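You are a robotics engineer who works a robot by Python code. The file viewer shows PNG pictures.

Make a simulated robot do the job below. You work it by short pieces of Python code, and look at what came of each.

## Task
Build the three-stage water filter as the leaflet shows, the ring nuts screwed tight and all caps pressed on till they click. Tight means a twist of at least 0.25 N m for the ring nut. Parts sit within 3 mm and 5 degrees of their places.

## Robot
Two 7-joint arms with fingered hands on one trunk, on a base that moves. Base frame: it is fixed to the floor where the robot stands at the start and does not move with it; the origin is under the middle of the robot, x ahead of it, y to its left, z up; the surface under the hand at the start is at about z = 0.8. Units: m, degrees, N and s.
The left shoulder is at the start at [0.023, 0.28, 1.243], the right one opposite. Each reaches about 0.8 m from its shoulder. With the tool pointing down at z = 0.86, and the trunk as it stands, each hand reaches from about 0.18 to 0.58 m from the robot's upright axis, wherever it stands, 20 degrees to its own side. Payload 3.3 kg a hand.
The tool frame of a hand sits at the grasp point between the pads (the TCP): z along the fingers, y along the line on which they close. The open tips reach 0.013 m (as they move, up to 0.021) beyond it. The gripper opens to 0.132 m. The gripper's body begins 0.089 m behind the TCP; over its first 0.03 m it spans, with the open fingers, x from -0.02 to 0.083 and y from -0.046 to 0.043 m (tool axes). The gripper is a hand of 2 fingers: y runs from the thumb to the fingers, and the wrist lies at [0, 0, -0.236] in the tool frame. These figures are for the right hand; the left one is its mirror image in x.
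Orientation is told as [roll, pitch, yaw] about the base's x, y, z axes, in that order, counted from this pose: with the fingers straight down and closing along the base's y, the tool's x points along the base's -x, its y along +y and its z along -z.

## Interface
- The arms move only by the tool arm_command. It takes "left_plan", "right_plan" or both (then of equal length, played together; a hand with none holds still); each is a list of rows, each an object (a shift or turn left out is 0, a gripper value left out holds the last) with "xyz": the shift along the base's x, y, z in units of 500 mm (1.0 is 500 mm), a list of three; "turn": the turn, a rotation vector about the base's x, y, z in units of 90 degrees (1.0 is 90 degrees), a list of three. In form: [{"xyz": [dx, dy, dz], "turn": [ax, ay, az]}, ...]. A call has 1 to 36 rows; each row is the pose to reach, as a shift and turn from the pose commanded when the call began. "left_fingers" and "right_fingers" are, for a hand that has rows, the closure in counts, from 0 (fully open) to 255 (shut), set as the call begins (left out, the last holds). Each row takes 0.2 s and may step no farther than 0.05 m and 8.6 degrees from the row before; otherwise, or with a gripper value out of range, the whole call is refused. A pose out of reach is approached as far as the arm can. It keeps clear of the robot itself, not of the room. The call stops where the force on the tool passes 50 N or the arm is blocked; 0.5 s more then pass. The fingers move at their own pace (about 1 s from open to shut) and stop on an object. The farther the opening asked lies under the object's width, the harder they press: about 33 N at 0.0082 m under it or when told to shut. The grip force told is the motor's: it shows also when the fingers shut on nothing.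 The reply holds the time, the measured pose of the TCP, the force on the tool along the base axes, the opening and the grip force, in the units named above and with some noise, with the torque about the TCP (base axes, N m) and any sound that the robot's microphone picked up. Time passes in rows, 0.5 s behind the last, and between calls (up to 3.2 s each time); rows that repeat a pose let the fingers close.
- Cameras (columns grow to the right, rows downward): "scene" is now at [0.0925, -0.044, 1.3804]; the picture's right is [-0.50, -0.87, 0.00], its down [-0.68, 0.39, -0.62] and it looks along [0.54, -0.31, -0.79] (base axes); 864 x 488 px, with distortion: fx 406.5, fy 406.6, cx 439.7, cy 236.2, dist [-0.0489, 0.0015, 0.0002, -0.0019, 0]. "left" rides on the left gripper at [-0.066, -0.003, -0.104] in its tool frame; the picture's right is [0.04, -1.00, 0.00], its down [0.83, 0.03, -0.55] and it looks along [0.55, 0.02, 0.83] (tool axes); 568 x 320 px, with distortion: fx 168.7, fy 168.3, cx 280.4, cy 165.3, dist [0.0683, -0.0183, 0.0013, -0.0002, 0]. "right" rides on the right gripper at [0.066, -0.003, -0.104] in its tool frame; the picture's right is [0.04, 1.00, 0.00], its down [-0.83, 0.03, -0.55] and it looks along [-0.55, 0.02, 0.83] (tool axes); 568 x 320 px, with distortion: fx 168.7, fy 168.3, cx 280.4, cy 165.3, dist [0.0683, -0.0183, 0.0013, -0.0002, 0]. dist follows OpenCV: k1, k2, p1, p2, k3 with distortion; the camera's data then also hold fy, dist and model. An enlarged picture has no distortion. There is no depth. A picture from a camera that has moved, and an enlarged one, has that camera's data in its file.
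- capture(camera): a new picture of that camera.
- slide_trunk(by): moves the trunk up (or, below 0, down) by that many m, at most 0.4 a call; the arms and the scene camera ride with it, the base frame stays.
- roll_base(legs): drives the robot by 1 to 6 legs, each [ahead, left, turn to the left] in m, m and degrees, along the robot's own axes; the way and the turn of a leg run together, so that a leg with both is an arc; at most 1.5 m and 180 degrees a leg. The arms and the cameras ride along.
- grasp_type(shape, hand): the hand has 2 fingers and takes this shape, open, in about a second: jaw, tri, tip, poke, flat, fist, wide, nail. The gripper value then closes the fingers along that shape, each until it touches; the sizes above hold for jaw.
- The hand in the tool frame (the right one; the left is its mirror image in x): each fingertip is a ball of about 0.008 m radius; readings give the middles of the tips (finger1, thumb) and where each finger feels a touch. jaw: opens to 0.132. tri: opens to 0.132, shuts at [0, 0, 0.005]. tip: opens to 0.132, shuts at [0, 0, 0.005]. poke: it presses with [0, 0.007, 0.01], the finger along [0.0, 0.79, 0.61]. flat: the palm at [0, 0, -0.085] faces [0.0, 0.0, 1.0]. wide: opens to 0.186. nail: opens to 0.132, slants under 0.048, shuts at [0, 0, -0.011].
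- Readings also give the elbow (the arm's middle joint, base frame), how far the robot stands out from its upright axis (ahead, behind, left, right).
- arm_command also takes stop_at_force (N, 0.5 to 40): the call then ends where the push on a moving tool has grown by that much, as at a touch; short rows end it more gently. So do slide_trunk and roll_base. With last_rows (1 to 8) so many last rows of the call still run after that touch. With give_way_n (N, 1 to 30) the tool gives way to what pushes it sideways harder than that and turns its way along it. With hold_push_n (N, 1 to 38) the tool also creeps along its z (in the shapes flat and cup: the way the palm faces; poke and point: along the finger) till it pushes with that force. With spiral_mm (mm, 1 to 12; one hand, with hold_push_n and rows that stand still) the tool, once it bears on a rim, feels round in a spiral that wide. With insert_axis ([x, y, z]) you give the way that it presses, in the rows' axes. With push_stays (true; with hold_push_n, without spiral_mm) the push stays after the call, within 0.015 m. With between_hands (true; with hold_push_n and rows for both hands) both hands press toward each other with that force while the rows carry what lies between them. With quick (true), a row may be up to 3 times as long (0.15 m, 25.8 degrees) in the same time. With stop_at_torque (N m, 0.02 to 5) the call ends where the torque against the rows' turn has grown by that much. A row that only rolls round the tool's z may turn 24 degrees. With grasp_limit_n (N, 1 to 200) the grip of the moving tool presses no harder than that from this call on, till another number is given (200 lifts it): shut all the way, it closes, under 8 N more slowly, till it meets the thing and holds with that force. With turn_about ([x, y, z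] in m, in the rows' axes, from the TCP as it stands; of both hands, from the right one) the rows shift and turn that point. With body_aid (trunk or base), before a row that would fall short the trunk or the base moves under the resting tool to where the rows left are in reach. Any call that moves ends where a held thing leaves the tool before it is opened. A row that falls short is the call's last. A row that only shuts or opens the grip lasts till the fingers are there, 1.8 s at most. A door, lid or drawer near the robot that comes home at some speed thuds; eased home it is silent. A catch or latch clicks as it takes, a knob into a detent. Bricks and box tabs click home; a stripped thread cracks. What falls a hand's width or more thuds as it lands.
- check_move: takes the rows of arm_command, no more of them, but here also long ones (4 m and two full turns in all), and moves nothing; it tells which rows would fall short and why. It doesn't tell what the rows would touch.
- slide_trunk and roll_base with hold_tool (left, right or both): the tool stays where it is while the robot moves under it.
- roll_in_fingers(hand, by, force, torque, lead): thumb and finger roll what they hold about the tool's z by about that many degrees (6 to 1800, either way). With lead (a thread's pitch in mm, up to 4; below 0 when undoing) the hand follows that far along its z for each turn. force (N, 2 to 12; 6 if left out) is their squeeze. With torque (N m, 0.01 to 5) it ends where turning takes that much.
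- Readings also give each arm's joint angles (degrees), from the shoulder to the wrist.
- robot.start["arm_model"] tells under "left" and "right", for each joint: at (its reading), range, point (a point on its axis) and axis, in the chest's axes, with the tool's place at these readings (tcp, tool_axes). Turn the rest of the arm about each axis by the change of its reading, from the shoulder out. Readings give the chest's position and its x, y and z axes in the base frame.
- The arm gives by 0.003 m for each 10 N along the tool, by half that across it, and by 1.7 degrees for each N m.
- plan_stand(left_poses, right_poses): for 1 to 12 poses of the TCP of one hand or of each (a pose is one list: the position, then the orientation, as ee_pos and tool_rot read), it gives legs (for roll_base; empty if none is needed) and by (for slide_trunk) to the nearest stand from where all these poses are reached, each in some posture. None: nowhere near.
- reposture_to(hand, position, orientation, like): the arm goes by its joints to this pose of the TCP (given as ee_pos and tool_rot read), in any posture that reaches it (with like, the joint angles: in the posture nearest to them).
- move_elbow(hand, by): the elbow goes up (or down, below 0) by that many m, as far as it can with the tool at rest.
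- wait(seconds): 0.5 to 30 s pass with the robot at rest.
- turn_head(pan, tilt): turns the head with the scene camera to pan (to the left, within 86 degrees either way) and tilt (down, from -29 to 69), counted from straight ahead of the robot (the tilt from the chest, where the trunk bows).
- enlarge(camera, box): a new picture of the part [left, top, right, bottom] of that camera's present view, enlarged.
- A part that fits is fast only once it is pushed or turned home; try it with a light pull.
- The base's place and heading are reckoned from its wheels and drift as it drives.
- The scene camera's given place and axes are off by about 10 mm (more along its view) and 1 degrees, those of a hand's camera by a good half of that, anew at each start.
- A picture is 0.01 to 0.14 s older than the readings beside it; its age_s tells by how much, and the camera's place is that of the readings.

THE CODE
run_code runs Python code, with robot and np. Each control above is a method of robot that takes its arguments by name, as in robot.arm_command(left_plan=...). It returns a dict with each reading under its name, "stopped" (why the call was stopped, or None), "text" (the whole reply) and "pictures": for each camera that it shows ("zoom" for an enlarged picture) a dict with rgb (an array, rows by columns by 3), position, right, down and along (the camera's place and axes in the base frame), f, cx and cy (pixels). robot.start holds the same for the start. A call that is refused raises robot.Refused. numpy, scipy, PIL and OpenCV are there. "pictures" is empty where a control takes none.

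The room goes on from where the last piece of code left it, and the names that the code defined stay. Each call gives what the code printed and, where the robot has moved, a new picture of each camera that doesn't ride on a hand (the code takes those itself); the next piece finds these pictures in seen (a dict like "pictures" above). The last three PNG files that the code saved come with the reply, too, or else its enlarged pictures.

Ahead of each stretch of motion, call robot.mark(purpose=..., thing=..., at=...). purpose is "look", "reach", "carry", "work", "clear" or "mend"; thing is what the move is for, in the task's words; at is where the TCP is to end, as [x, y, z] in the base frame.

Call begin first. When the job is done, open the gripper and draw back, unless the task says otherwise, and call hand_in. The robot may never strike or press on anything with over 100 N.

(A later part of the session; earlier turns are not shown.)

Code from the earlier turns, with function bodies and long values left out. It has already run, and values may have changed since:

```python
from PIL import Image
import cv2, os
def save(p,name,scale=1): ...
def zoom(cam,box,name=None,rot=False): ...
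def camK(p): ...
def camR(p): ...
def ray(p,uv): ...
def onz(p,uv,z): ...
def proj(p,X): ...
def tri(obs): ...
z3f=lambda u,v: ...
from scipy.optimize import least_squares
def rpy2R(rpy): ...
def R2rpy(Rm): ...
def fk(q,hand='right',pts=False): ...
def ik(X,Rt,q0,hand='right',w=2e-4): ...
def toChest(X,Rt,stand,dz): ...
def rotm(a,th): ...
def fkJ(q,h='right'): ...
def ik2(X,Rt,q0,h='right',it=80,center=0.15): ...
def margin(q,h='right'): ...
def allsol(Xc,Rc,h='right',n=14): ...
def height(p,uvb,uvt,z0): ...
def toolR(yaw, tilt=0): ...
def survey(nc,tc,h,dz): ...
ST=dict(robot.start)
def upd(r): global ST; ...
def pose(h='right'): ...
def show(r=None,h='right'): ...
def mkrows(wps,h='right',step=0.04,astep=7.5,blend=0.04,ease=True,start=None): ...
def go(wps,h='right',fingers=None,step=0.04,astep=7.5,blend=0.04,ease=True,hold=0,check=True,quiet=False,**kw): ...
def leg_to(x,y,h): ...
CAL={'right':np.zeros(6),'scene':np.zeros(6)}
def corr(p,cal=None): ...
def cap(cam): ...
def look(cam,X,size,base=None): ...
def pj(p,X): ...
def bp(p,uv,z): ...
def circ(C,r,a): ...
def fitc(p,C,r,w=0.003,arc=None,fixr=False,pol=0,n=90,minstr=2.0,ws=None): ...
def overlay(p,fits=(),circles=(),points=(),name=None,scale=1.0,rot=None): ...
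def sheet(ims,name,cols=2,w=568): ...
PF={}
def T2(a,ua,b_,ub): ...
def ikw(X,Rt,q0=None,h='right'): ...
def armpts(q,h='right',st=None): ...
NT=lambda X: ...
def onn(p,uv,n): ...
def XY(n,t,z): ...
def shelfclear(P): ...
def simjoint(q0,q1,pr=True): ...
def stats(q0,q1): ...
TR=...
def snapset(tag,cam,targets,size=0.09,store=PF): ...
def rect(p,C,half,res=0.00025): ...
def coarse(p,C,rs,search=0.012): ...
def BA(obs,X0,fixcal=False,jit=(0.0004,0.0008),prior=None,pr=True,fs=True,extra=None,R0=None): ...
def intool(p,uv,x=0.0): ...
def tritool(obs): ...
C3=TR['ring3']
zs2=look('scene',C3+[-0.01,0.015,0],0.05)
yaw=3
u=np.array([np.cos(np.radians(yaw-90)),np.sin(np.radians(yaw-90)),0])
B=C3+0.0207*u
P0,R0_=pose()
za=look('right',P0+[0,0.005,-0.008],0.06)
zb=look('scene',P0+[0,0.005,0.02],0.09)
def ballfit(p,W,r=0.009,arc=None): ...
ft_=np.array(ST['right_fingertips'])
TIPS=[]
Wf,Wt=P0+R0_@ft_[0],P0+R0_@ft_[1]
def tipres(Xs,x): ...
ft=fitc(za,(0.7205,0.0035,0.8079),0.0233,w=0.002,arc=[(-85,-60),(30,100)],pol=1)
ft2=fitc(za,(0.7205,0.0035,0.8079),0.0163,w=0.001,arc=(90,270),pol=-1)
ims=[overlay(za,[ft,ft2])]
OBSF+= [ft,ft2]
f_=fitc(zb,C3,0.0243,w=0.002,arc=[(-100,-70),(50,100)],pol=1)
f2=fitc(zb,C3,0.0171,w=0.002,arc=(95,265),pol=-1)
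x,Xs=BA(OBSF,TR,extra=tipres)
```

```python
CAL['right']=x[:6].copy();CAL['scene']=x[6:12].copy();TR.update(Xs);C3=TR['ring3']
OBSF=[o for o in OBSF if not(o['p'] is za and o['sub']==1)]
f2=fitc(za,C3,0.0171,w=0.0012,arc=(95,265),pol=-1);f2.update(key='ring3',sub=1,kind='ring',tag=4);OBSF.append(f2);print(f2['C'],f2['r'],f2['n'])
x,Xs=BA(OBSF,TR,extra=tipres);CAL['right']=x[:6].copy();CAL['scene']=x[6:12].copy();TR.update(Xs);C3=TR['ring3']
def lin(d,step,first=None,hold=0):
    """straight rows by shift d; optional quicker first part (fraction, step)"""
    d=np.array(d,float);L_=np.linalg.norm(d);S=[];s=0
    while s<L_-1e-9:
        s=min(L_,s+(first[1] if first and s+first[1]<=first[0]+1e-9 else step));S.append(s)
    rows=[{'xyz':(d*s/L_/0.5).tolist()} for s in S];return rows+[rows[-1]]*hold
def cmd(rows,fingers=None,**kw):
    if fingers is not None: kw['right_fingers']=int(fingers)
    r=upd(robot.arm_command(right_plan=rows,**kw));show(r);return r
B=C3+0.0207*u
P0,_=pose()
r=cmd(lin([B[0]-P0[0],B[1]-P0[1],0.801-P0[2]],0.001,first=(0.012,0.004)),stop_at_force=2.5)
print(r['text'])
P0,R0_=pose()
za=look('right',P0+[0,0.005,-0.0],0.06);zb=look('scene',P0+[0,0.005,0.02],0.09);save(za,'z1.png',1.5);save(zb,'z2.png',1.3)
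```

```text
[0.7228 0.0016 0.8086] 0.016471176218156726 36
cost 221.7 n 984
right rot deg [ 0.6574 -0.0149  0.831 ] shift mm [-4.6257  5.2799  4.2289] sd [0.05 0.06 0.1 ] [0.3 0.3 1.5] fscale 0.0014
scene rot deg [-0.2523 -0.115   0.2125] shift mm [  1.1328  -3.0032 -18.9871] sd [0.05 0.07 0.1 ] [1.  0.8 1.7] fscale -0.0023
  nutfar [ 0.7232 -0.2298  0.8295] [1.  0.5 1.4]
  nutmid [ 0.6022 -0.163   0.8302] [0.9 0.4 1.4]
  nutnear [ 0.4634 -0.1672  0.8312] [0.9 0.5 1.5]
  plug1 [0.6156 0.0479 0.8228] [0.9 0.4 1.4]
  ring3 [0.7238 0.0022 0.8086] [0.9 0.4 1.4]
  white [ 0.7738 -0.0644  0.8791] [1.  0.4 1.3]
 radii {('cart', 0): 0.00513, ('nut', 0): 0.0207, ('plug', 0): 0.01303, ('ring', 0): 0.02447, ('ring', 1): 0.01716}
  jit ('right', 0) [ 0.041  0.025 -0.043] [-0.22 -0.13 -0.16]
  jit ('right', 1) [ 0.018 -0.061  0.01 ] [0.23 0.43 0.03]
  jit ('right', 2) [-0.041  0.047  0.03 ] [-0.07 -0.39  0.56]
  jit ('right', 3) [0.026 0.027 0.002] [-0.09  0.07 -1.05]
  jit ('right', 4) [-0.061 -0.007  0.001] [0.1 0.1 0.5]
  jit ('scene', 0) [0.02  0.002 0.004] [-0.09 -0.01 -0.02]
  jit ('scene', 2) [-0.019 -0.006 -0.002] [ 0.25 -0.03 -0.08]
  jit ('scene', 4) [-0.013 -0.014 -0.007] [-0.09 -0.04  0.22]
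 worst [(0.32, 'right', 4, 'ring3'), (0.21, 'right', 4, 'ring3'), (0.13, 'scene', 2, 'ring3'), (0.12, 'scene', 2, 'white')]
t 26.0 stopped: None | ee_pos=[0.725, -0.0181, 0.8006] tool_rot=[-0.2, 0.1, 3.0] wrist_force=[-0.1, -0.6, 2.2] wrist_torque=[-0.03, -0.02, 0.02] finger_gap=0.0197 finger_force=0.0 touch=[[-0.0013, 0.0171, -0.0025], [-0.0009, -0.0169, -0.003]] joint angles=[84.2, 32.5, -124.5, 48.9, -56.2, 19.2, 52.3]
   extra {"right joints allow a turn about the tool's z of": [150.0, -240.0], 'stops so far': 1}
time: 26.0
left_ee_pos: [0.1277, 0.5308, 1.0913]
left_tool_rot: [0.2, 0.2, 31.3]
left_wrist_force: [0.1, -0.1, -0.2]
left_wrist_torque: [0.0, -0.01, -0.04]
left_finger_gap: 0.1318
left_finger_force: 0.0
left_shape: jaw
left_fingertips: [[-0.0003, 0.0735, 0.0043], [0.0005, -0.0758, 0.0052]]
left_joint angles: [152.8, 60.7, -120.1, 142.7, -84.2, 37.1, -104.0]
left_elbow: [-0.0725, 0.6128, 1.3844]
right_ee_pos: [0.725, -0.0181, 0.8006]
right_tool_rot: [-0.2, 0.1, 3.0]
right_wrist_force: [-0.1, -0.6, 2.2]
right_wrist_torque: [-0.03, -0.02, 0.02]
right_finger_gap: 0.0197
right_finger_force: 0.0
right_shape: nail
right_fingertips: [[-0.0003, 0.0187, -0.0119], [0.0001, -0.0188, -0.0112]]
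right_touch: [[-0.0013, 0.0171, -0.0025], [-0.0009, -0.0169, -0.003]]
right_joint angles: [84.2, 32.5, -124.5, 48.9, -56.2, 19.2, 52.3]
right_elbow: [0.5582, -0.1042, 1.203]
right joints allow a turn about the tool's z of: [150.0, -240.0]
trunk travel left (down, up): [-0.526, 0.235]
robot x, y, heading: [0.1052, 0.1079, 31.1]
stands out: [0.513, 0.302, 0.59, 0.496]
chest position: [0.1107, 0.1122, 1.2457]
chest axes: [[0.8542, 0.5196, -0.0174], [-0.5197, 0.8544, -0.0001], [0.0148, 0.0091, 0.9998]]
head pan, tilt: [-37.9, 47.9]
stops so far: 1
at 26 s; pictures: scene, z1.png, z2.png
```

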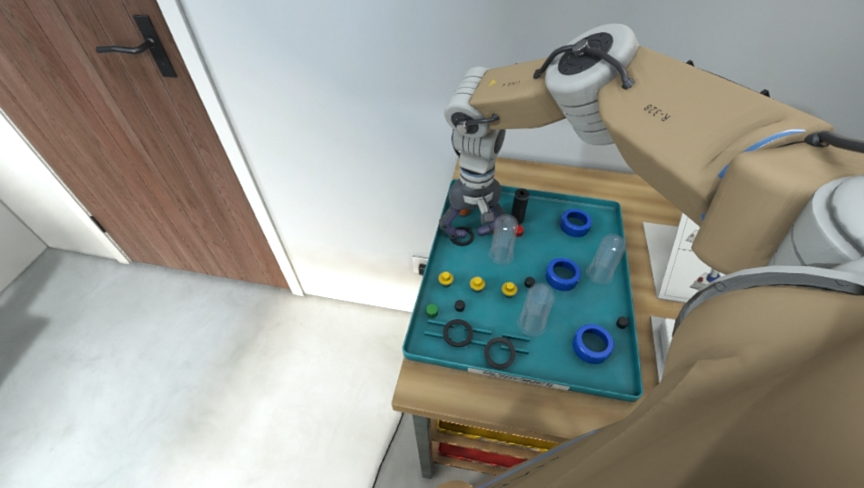

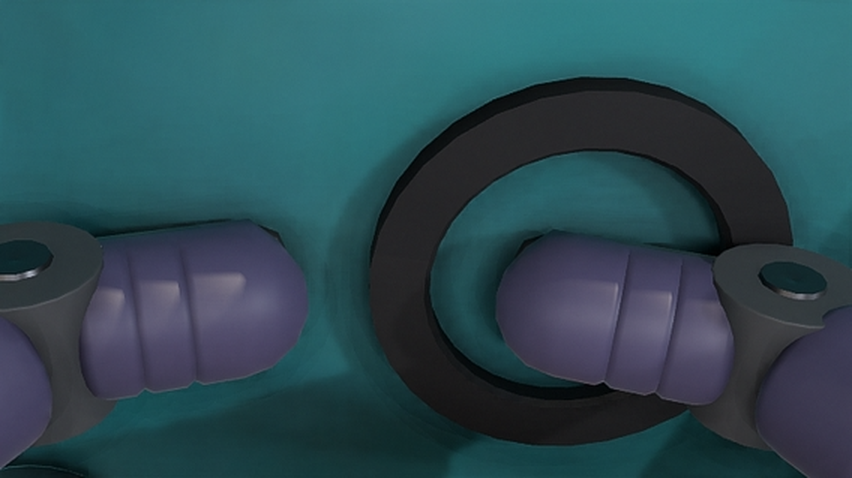

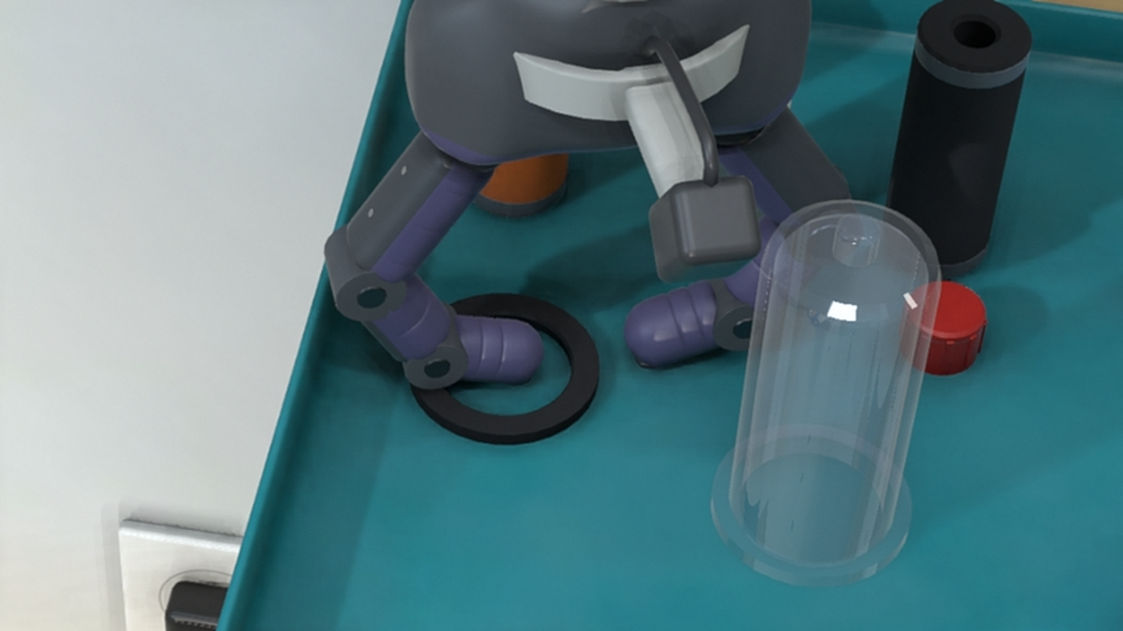

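```python
FLOOR=0.8034
r=cmd([{'xyz':[0,0,0]}],fingers=255,grasp_limit_n=5)
P0,R0_=pose();print(ST['right_fingertips'])
za=look('right',P0+[0,0.005,-0.0],0.06);save(za,'z1.png',1.5)
```

```text
t 26.7 stopped: None | ee_pos=[0.7248, -0.0181, 0.8004] tool_rot=[-0.2, 0.2, 3.0] wrist_force=[0.6, 0.2, 1.3] mean force=[0.05, -0.1, 0.76] wrist_torque=[0.02, 0.02, -0.03] finger_gap=0.007 finger_force=0.0 touch=[[-0.0008, 0.0103, -0.0036], [-0.0002, -0.0121, -0.003]] joint angles=[84.2, 32.5, -124.5, 48.9, -56.2, 19.2, 52.3]
   extra {"right joints allow a turn about the tool's z of": [150.0, -240.0], 'stops so far': 1}
[[-0.0001, 0.0113, -0.0113], [0.0005, -0.0113, -0.0116]]
at 27 s; pictures: scene, z1.png
```

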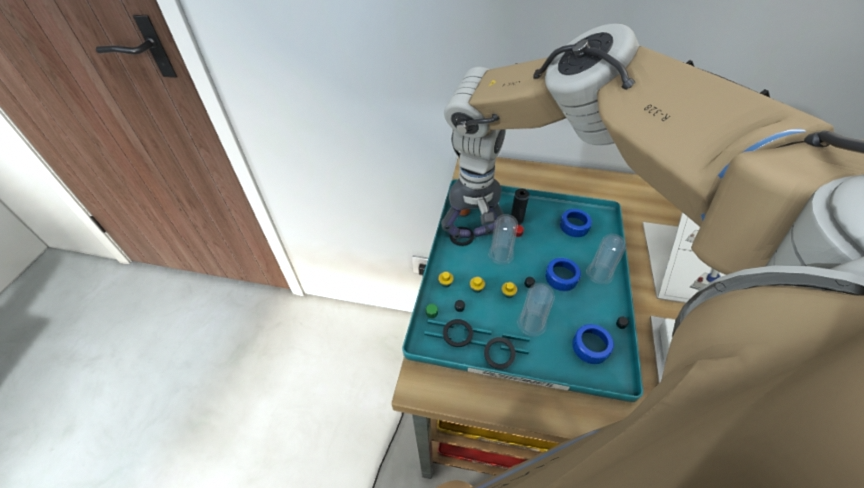

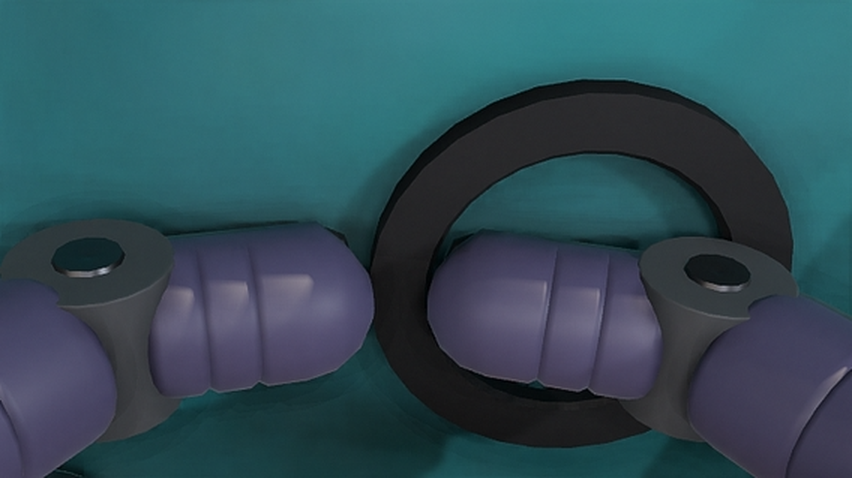

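```python
Xd=P0+[-0.004,-0.0205,0.0007]
robot.mark(purpose='work',thing='slide the far seal ring away from the tray rim',at=Xd.tolist())
r=go([(Xd,toolR(-4))],step=0.005,astep=2)
P0,R0_=pose();print(ST['right_fingertips'])
za=look('right',P0+[0,0.005,-0.0],0.06);zb=look('scene',P0+[0,0.005,0.02],0.09);save(za,'z1.png',1.5);save(zb,'z2.png',1.3)
```

```text
t 28.3 stopped: None | ee_pos=[0.7201, -0.0385, 0.8015] tool_rot=[0.0, -0.1, -3.9] wrist_force=[0.3, -0.1, 1.3] wrist_torque=[0.01, 0.02, 0.02] finger_gap=0.0026 finger_force=5.0 touch=[[-0.0002, 0.0024, -0.0035], [-0.0008, -0.0047, -0.0061]] joint angles=[84.3, 38.1, -121.2, 54.8, -57.0, 14.7, 57.7]
   extra {"right joints allow a turn about the tool's z of": [140.0, -240.0], 'stops so far': 1}
[[0.0004, 0.0074, -0.0113], [-0.0003, -0.0096, -0.0121]]
at 28 s; pictures: scene, z1.png, z2.png
```

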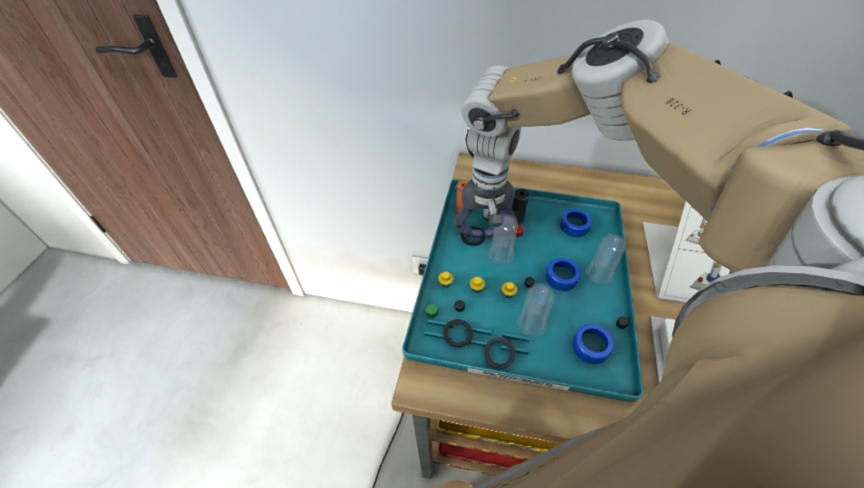

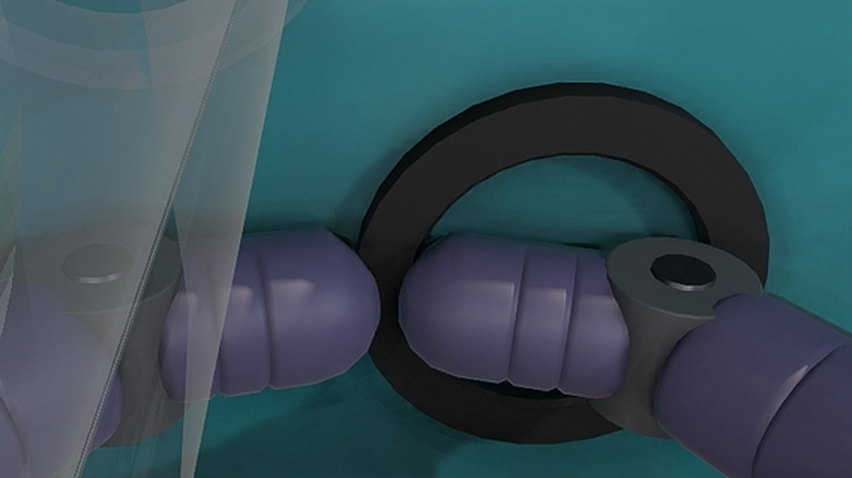

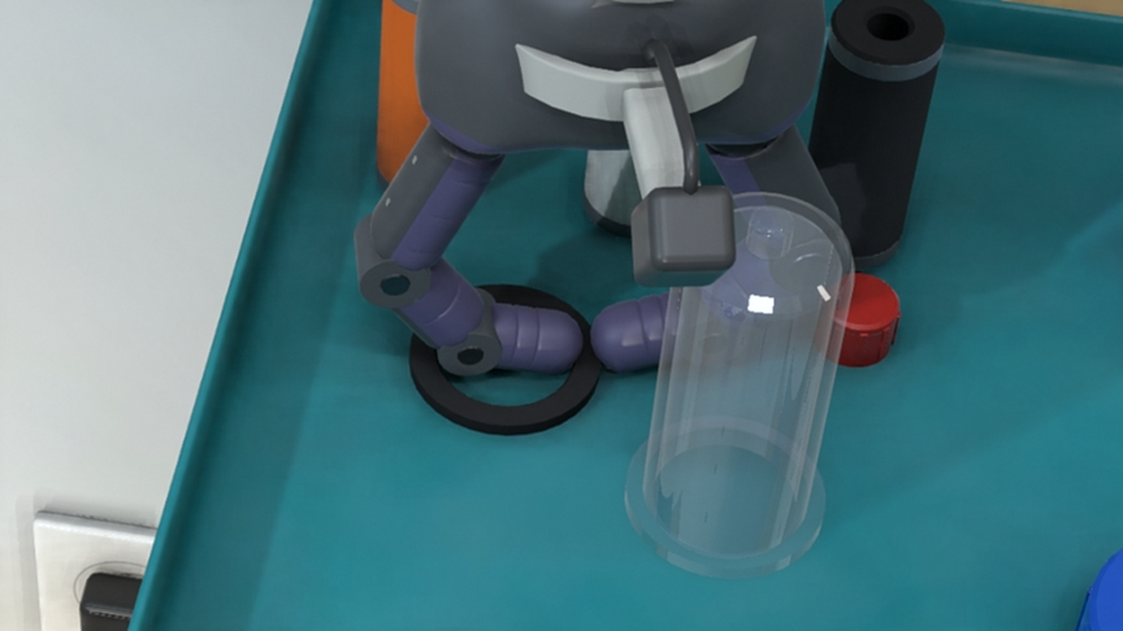

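```python
f2=fitc(za,(0.7215,-0.0188,0.807),0.017,w=0.002,arc=(100,260),pol=-1);print(f2['C'],f2['r'],f2['n'])
robot.mark(purpose='reach',thing='far seal ring',at=[0.7215,-0.0188,0.803])
r=cmd([{'xyz':[0,0,0]}],fingers=224,grasp_limit_n=200)
r=go([(P0+[0,0.002,0.012],None),((0.7215,-0.0188,0.82),toolR(2))],fingers=160,step=0.008,astep=3,blend=0.008,hold=2)
print(ST['right_fingertips'])
P0,R0_=pose()
za=look('right',P0+[0,0.0,-0.008],0.06);zb=look('scene',P0+[0,0.005,0.02],0.09);save(za,'z1.png',1.5);save(zb,'z2.png',1.3)
```

```text
[ 0.724  -0.0184  0.807 ] 0.017618974476135613 33
t 29.3 stopped: None | ee_pos=[0.7202, -0.0387, 0.8014] tool_rot=[0.0, -0.1, -3.8] wrist_force=[-1.3, 0.0, 0.0] mean force=[-0.08, 0.04, -0.06] wrist_torque=[0.03, 0.0, 0.02] finger_gap=0.0146 finger_force=0.2 joint angles=[84.2, 38.1, -121.2, 54.8, -57.0, 14.7, 57.7]
   extra {"right joints allow a turn about the tool's z of": [140.0, -240.0], 'stops so far': 1}
t 31.0 stopped: None | ee_pos=[0.7222, -0.0187, 0.8199] tool_rot=[-0.1, -0.1, 1.9] wrist_force=[0.6, 0.2, -0.7] mean force=[0.09, -0.09, 0.29] wrist_torque=[-0.01, -0.01, 0.03] finger_gap=0.0493 finger_force=0.0 joint angles=[87.2, 35.9, -121.8, 55.4, -59.3, 15.7, 54.0]
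   extra {"right joints allow a turn about the tool's z of": [140.0, -240.0], 'stops so far': 1}
[[0.0009, 0.0323, -0.01], [0.0002, -0.0336, -0.0113]]
at 31 s; pictures: scene, z1.png, z2.png
```

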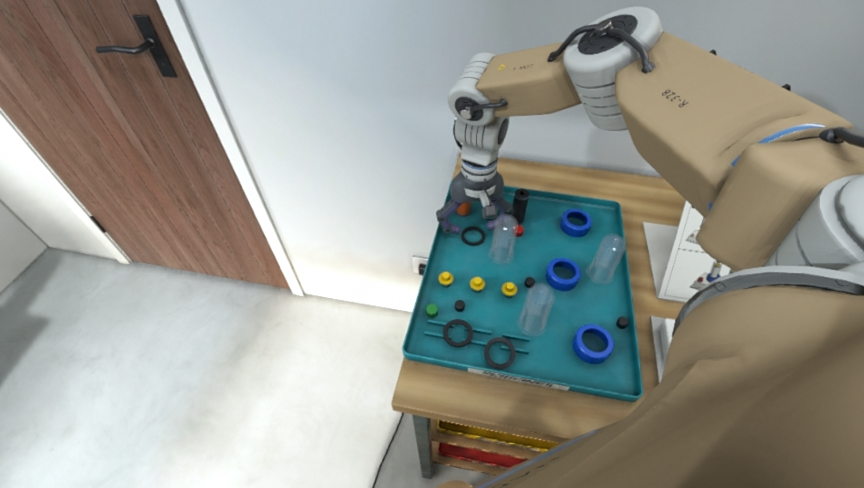

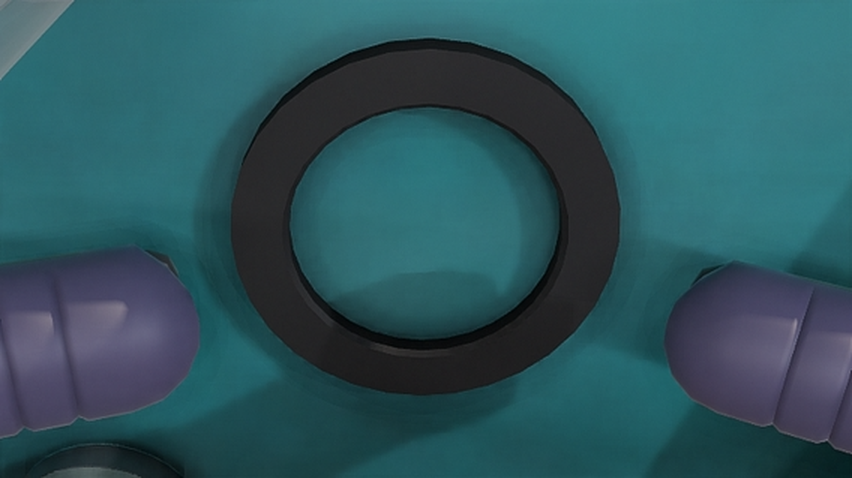

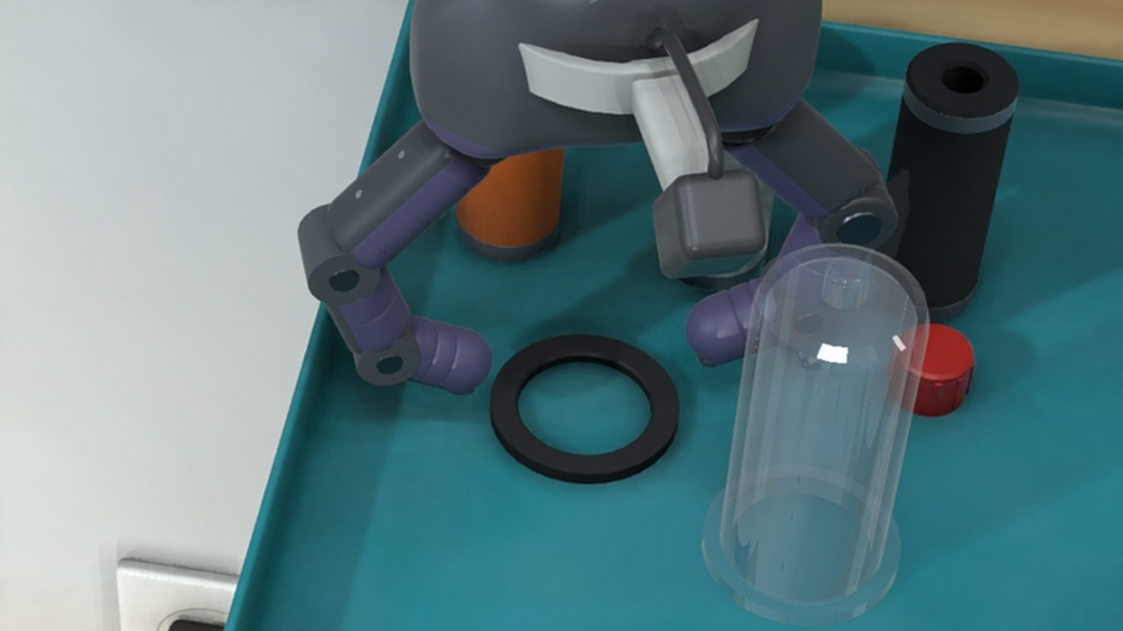

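```python
def ringfit(p,C,ro=0.0243,ri=0.0171,oarc=(-95,95),iarc=(95,265),search=0.005):
    C=coarse(p,C,[(ro,1,(-90,90)),(ri,-1,(100,260))],search)
    a=fitc(p,C,ro,w=0.001,arc=oarc,pol=1);b_=fitc(p,C,ri,w=0.001,arc=iarc,pol=-1);return a,b_
a,b_=ringfit(za,(0.7215,-0.0188,0.807));a.update(key='ring3b',sub=0,kind='ring',tag=5);b_.update(key='ring3b',sub=1,kind='ring',tag=5)
c_,d_=ringfit(zb,(0.7215,-0.0188,0.807));c_.update(key='ring3b',sub=0,kind='ring',tag=5);d_.update(key='ring3b',sub=1,kind='ring',tag=5)
for o in(a,b_,c_,d_):print(o['C'],o['r'],o['n'])
OBSF=[o for o in OBSF if not(o['p']['cam']=='right' and o['tag']==4)]+[a,b_,c_,d_];TR['ring3b']=a['C']
def ex1(Xs,x): return tipres(Xs,x)+[(Xs['ring3'][2]-0.8072)/0.0005,(Xs['ring3b'][2]-Xs['ring3'][2])/0.0001]
x,Xs=BA(OBSF,TR,extra=ex1);print(np.round(ex1(Xs,x),1))
CAL['right']=x[:6].copy();CAL['scene']=x[6:12].copy();TR.update(Xs)
print('ring in tool',R0_.T@(TR['ring3b']-P0))
```

```text
[ 0.7243 -0.019   0.807 ] 0.02523357130384714 47
[ 0.7251 -0.0185  0.807 ] 0.017809149021546757 18
[ 0.7229 -0.0203  0.807 ] 0.02434482414276127 47
[ 0.7225 -0.0202  0.807 ] 0.017164400583747578 42
cost 174.5 n 1023
right rot deg [0.5516 0.0618 0.9917] shift mm [-4.9554  4.8367  5.8594] sd [0.05 0.07 0.1 ] [0.3 0.3 0.7] fscale 0.0011
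scene rot deg [-0.218  -0.159   0.3768] shift mm [  1.2509  -2.9354 -17.3192] sd [0.05 0.07 0.1 ] [0.9 0.7 1.4] fscale -0.0023
  nutfar [ 0.7239 -0.2295  0.8278] [0.7 0.5 0.5]
  nutmid [ 0.603  -0.1624  0.8286] [0.6 0.4 0.5]
  nutnear [ 0.4642 -0.1665  0.8294] [0.6 0.5 0.6]
  plug1 [0.6167 0.0484 0.8217] [0.5 0.4 0.5]
  ring3 [0.7249 0.0026 0.8075] [0.5 0.4 0.5]
  ring3b [ 0.7237 -0.019   0.8075] [0.6 0.5 0.5]
  white [ 0.7747 -0.0642  0.8778] [0.6 0.5 0.5]
 radii {('cart', 0): 0.00513, ('nut', 0): 0.02069, ('plug', 0): 0.01303, ('ring', 0): 0.02444, ('ring', 1): 0.01724}
  jit ('right', 0) [ 0.003 -0.016 -0.042] [-0.02 -0.38  0.13]
  jit ('right', 1) [ 0.008 -0.023  0.007] [ 0.23  0.59 -0.2 ]
  jit ('right', 2) [-0.066  0.044  0.03 ] [ 0.08 -0.39  0.8 ]
  jit ('right', 3) [0.004 0.019 0.001] [ 0.12  0.17 -0.7 ]
  jit ('right', 5) [ 0.045 -0.018 -0.001] [-0.58 -0.16 -0.38]
  jit ('scene', 0) [ 0.023 -0.014  0.005] [-0.25 -0.02  0.04]
  jit ('scene', 2) [-0.014 -0.001 -0.007] [-0.02  0.05 -0.08]
  jit ('scene', 4) [-0.011  0.002 -0.005] [-0.14 -0.01  0.17]
  jit ('scene', 5) [ 0.026 -0.024  0.036] [0.58 0.16 0.04]
 worst [(0.25, 'right', 5, 'ring3b'), (0.2, 'right', 5, 'ring3b'), (0.13, 'scene', 2, 'white'), (0.12, 'scene', 2, 'ring3')]
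[ 0.2  1.2  0.6 -0.4  0.5  1.5  0.5  0.2]
ring in tool [-0.0015 -0.0004  0.0124]
at 31 s; pictures: none, as the robot has not moved
```

```python
r=cmd(lin([0.0013,0.0,0.8005-P0[2]],0.001,first=(0.0151,0.005)),stop_at_force=3)
P0,R0_=pose();print(ST['right_fingertips'])
za=look('right',P0+[0,0.0,0.003],0.06);zb=look('scene',P0+[0,0.005,0.02],0.09);save(za,'z1.png',1.5);save(zb,'z2.png',1.3)
```

```text
t 33.4 stopped: stopped in row 8 (right hand): the force on the tool changed by as much as was asked; the commanded pose now lies on the row's line, as far along as the tool got | ee_pos=[0.7228, -0.0178, 0.8023] tool_rot=[0.0, -0.1, 1.9] wrist_force=[0.1, 0.5, 1.8] wrist_torque=[0.04, -0.02, -0.01] finger_gap=0.0489 finger_force=0.0 touch=[[0.0003, 0.0285, -0.0024], None] joint angles=[84.0, 33.9, -122.2, 50.7, -57.1, 17.0, 52.9]
   extra {"right joints allow a turn about the tool's z of": [150.0, -240.0], 'stops so far': 1, 'stopped in row 8 (right hand)': "the force on the tool changed by as much as was asked; the commanded pose now lies on the row's line, as far along as the tool got"}
[[0.0007, 0.0324, -0.01], [0.0002, -0.0336, -0.0113]]
at 33 s; pictures: scene, z1.png, z2.png
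```

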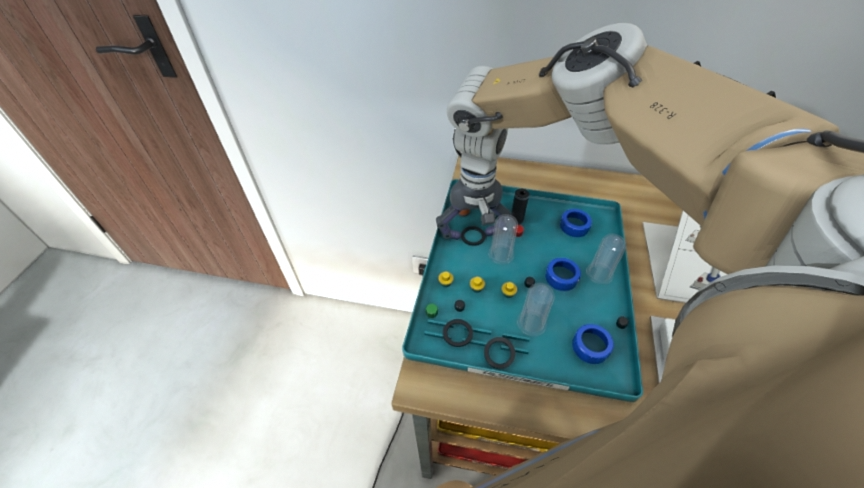

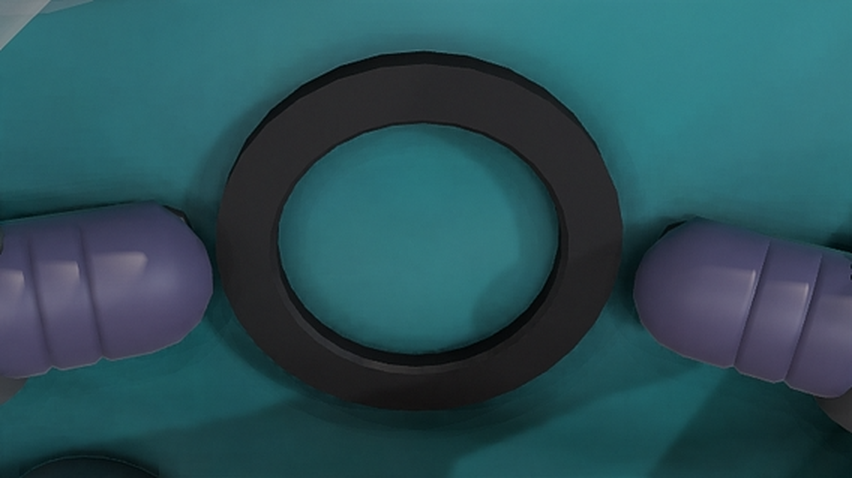

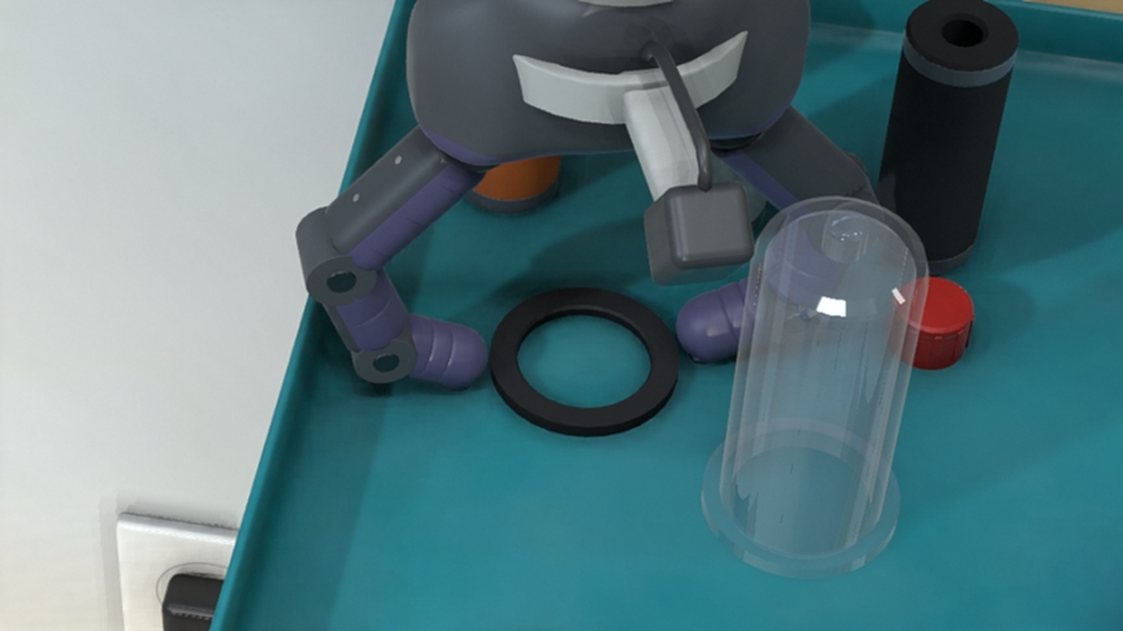

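```python
robot.mark(purpose='work',thing='pinch the far seal ring',at=[0.723,-0.018,0.801])
r=cmd([{'xyz':[0,0,-0.001/0.5],'turn':[0.9/90,0,0]}]*3,hold_push_n=4)
r=cmd([{'xyz':[0,0,0]}]*5,fingers=255,grasp_limit_n=5,hold_push_n=3)
P0,R0_=pose();print(ST['right_fingertips'])
za=look('right',P0+[0,0.0,0.003],0.06);zb=look('scene',P0+[0,0.005,0.02],0.09);save(za,'z1.png',1.5);save(zb,'z2.png',1.3)
```

```text
t 34.2 stopped: None | ee_pos=[0.723, -0.0176, 0.8023] tool_rot=[1.0, -0.1, 1.9] wrist_force=[-0.3, -0.2, 4.4] mean force=[-0.28, -0.18, 3.9] wrist_torque=[-0.04, 0.03, 0.02] finger_gap=0.0496 finger_force=0.1 touch=[[0.0009, 0.0292, -0.0014], [0.0005, -0.0285, -0.0031]] joint angles=[84.0, 34.9, -121.7, 51.5, -56.4, 16.9, 52.7]
   extra {"right joints allow a turn about the tool's z of": [150.0, -240.0], 'stops so far': 1}
t 35.4 stopped: None | ee_pos=[0.723, -0.0177, 0.802] tool_rot=[1.1, -0.2, 2.0] wrist_force=[1.0, -0.9, 3.2] mean force=[0.27, -0.73, 2.83] wrist_torque=[0.03, 0.01, -0.04] finger_gap=0.0421 finger_force=5.5 touch=[[0.0001, 0.0257, -0.0051], [0.0006, -0.0228, -0.0063]] joint angles=[83.9, 35.0, -121.6, 51.7, -56.3, 16.7, 52.8]
   extra {"right joints allow a turn about the tool's z of": [150.0, -240.0], 'stops so far': 1}
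[[-0.0006, 0.0292, -0.0113], [0.0004, -0.0287, -0.0105]]
at 35 s; pictures: scene, z1.png, z2.png
```

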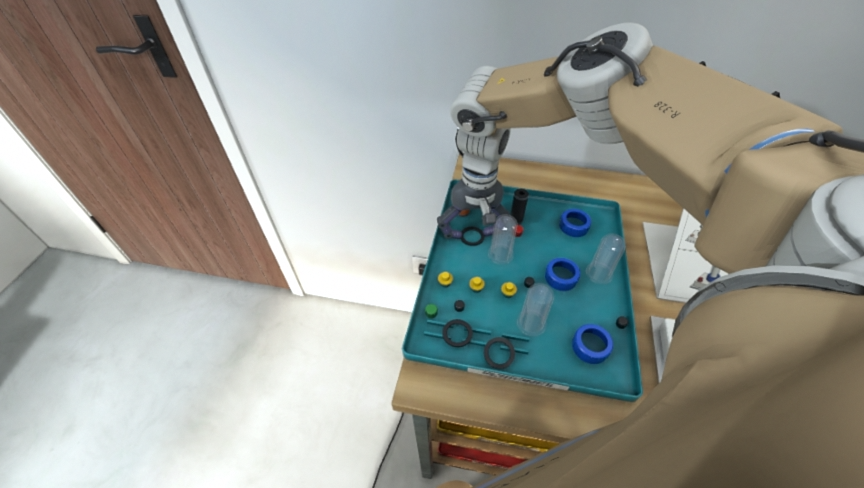

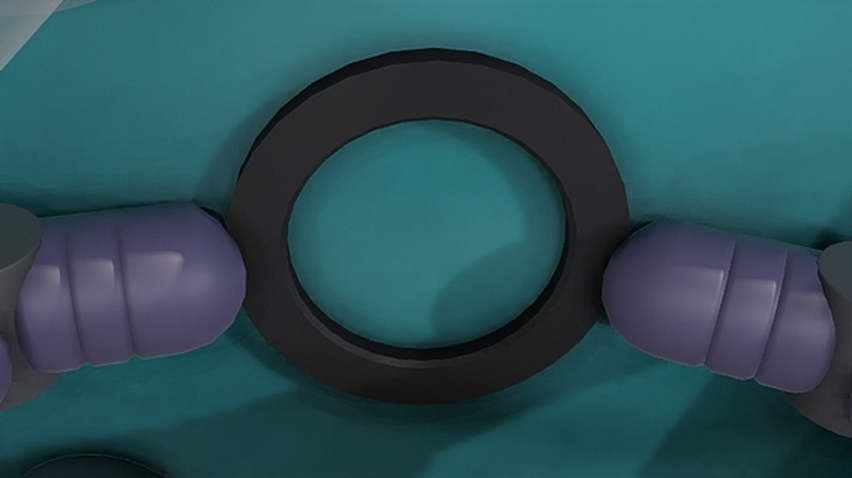

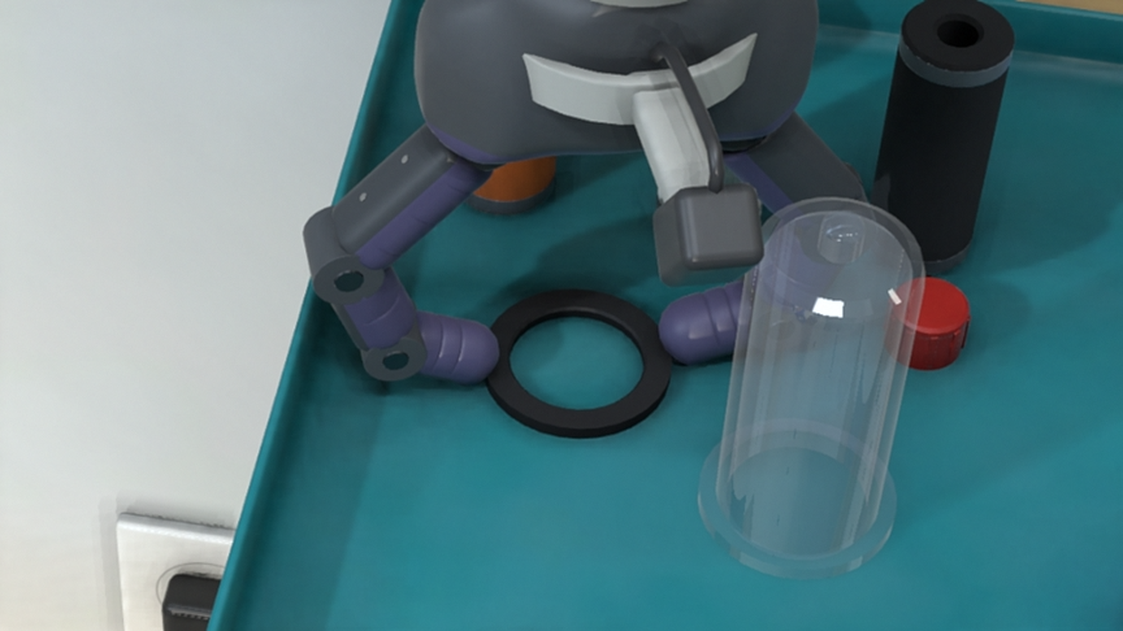

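```python
robot.mark(purpose='carry',thing='seal ring to the manifold',at=[0.723,-0.018,0.93])
r=cmd(lin([0,0,0.024],0.008))
P0,R0_=pose();print(ST['right_fingertips'])
za=look('right',P0+[0,0.0,0.003],0.06);zb=look('scene',P0+[0,0.005,0.02],0.09);save(za,'z1.png',1.5);save(zb,'z2.png',1.3)
```

```text
t 36.5 stopped: None | ee_pos=[0.7238, -0.0198, 0.8246] tool_rot=[1.0, -0.3, 1.9] wrist_force=[0.4, -0.1, -0.8] wrist_torque=[-0.04, 0.0, -0.02] finger_gap=0.0377 finger_force=4.8 joint angles=[87.4, 37.1, -120.6, 55.9, -59.5, 15.6, 53.2]
   extra {"right joints allow a turn about the tool's z of": [140.0, -240.0], 'stops so far': 1}
[[-0.0006, 0.025, -0.0122], [0.0003, -0.0249, -0.0124]]
at 38 s; pictures: scene, z1.png, z2.png
```

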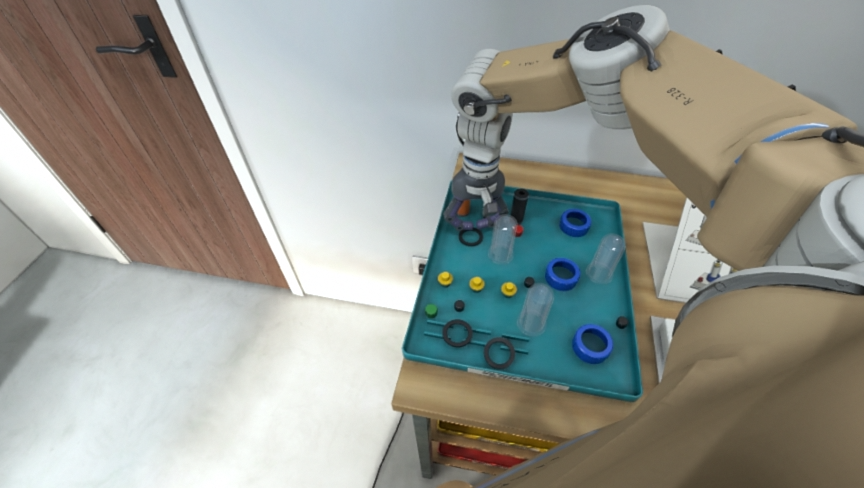

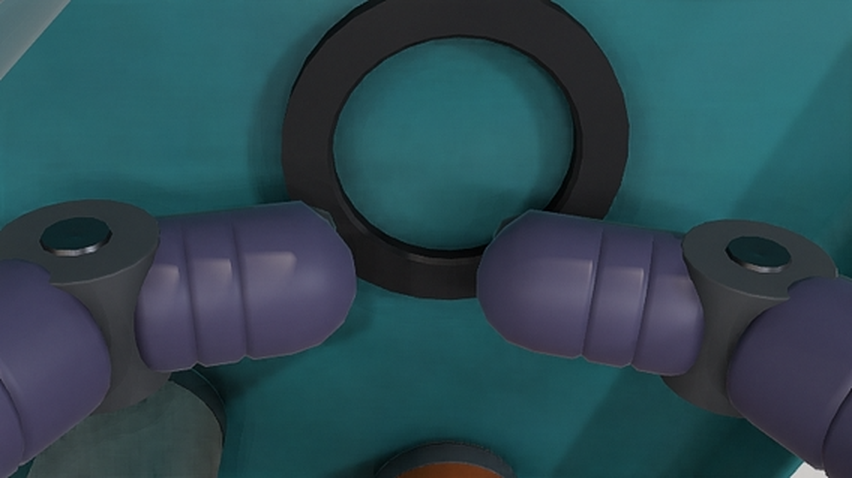

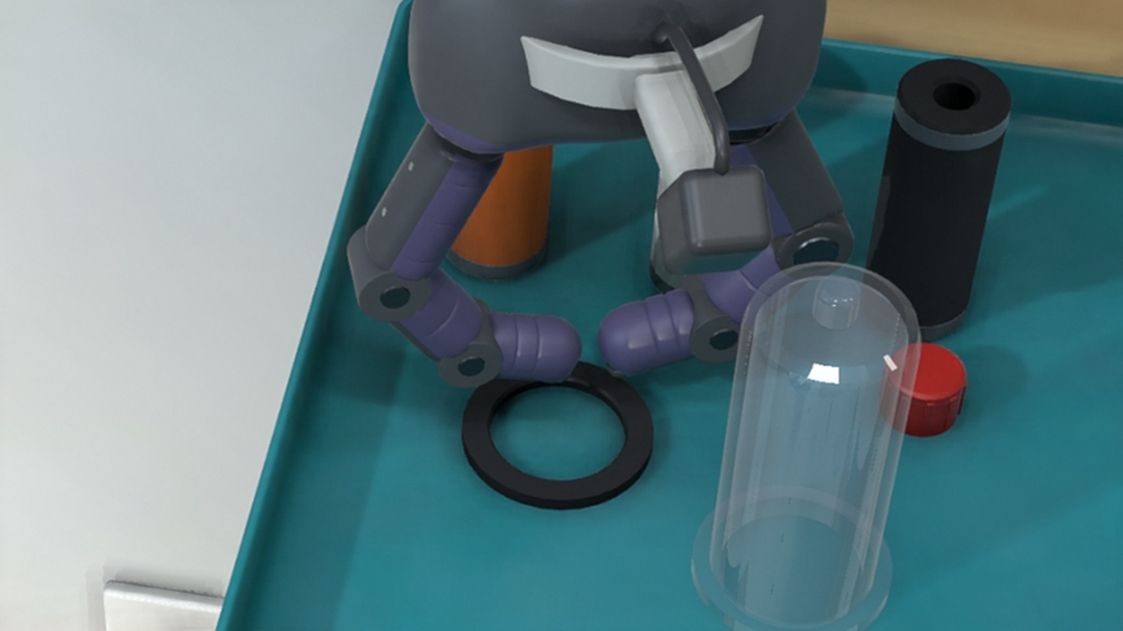

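```python
a,b_=ringfit(za,(0.7225,-0.015,0.8074),oarc=(-60,60),search=0.008);print(a['C'],a['r'],a['n'],b_['C'],b_['r'],b_['n'])
Cr=b_['C'].copy()
robot.mark(purpose='mend',thing='far seal ring, slipped from the nails',at=[Cr[0],Cr[1],0.815])
r=go([((Cr[0],Cr[1],0.852),toolR(2))],step=0.02)
r=upd(robot.grasp_type(shape='jaw',hand='right'));show(r)
r=cmd([{'xyz':[0,0,0]}],fingers=140,grasp_limit_n=200)
P0,R0_=pose();print(ST['right_fingertips'])
za=look('right',P0+[0,0.0,-0.025],0.09);zb=look('scene',P0+[0,0.005,0.0],0.09);save(za,'z1.png',1.5);save(zb,'z2.png',1.3)
a,b_=ringfit(za,Cr);print(a['C'],a['r'],a['n'],b_['C'],b_['r'],b_['n'])
c_,d_=ringfit(zb,Cr);print(c_['C'],c_['r'],c_['n'],d_['C'],d_['r'],d_['n'])
```

```text
[ 0.7215 -0.0152  0.8074] 0.024590504092102203 17 [ 0.7212 -0.0154  0.8074] 0.017221221792186308 42
t 38.5 stopped: stopped in row 1 (right hand): the held thing left the tool; the commanded pose is now the measured one | ee_pos=[0.724, -0.0201, 0.8248] tool_rot=[1.0, -0.2, 1.9] wrist_force=[0.2, 0.4, 0.4] wrist_torque=[-0.01, 0.02, -0.01] finger_gap=0.0 finger_force=5.4 joint angles=[87.4, 37.1, -120.5, 55.7, -59.6, 15.7, 53.0]
   extra {"right joints allow a turn about the tool's z of": [140.0, -240.0], 'stops so far': 1, 'stopped in row 1 (right hand)': 'the held thing left the tool; the commanded pose is now the measured one'}
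t 39.5 stopped: None | ee_pos=[0.7228, -0.0201, 0.8267] tool_rot=[0.9, -0.2, 1.9] wrist_force=[-0.3, -2.6, -0.6] wrist_torque=[-0.04, 0.01, 0.02] finger_gap=0.1263 finger_force=0.1 touch=[[-0.0047, 0.0751, 0.0054], None] joint angles=[87.4, 37.1, -120.6, 55.8, -59.7, 15.6, 53.0]
   extra {'stops so far': 1}
t 42.0 stopped: None | ee_pos=[0.7241, -0.0193, 0.8252] tool_rot=[1.0, -0.2, 1.9] wrist_force=[-1.1, 0.1, -0.1] mean force=[-0.07, -0.26, -0.08] wrist_torque=[0.01, -0.03, 0.0] finger_gap=0.0587 finger_force=0.0 joint angles=[87.4, 37.1, -120.5, 55.7, -59.6, 15.6, 53.0]
   extra {"right joints allow a turn about the tool's z of": [140.0, -240.0], 'stops so far': 1}
[[-0.0002, 0.0375, 0.0057], [0.0001, -0.0384, 0.0041]]
[ 0.7204 -0.0144  0.8074] 0.023804927597121075 16 [ 0.719  -0.0152  0.8074] 0.01666055130771385 16
[ 0.7166 -0.0109  0.8074] 0.02404525348496913 15 [ 0.7172 -0.0114  0.8074] 0.017059352596666317 14
at 42 s; pictures: scene, z1.png, z2.png
```

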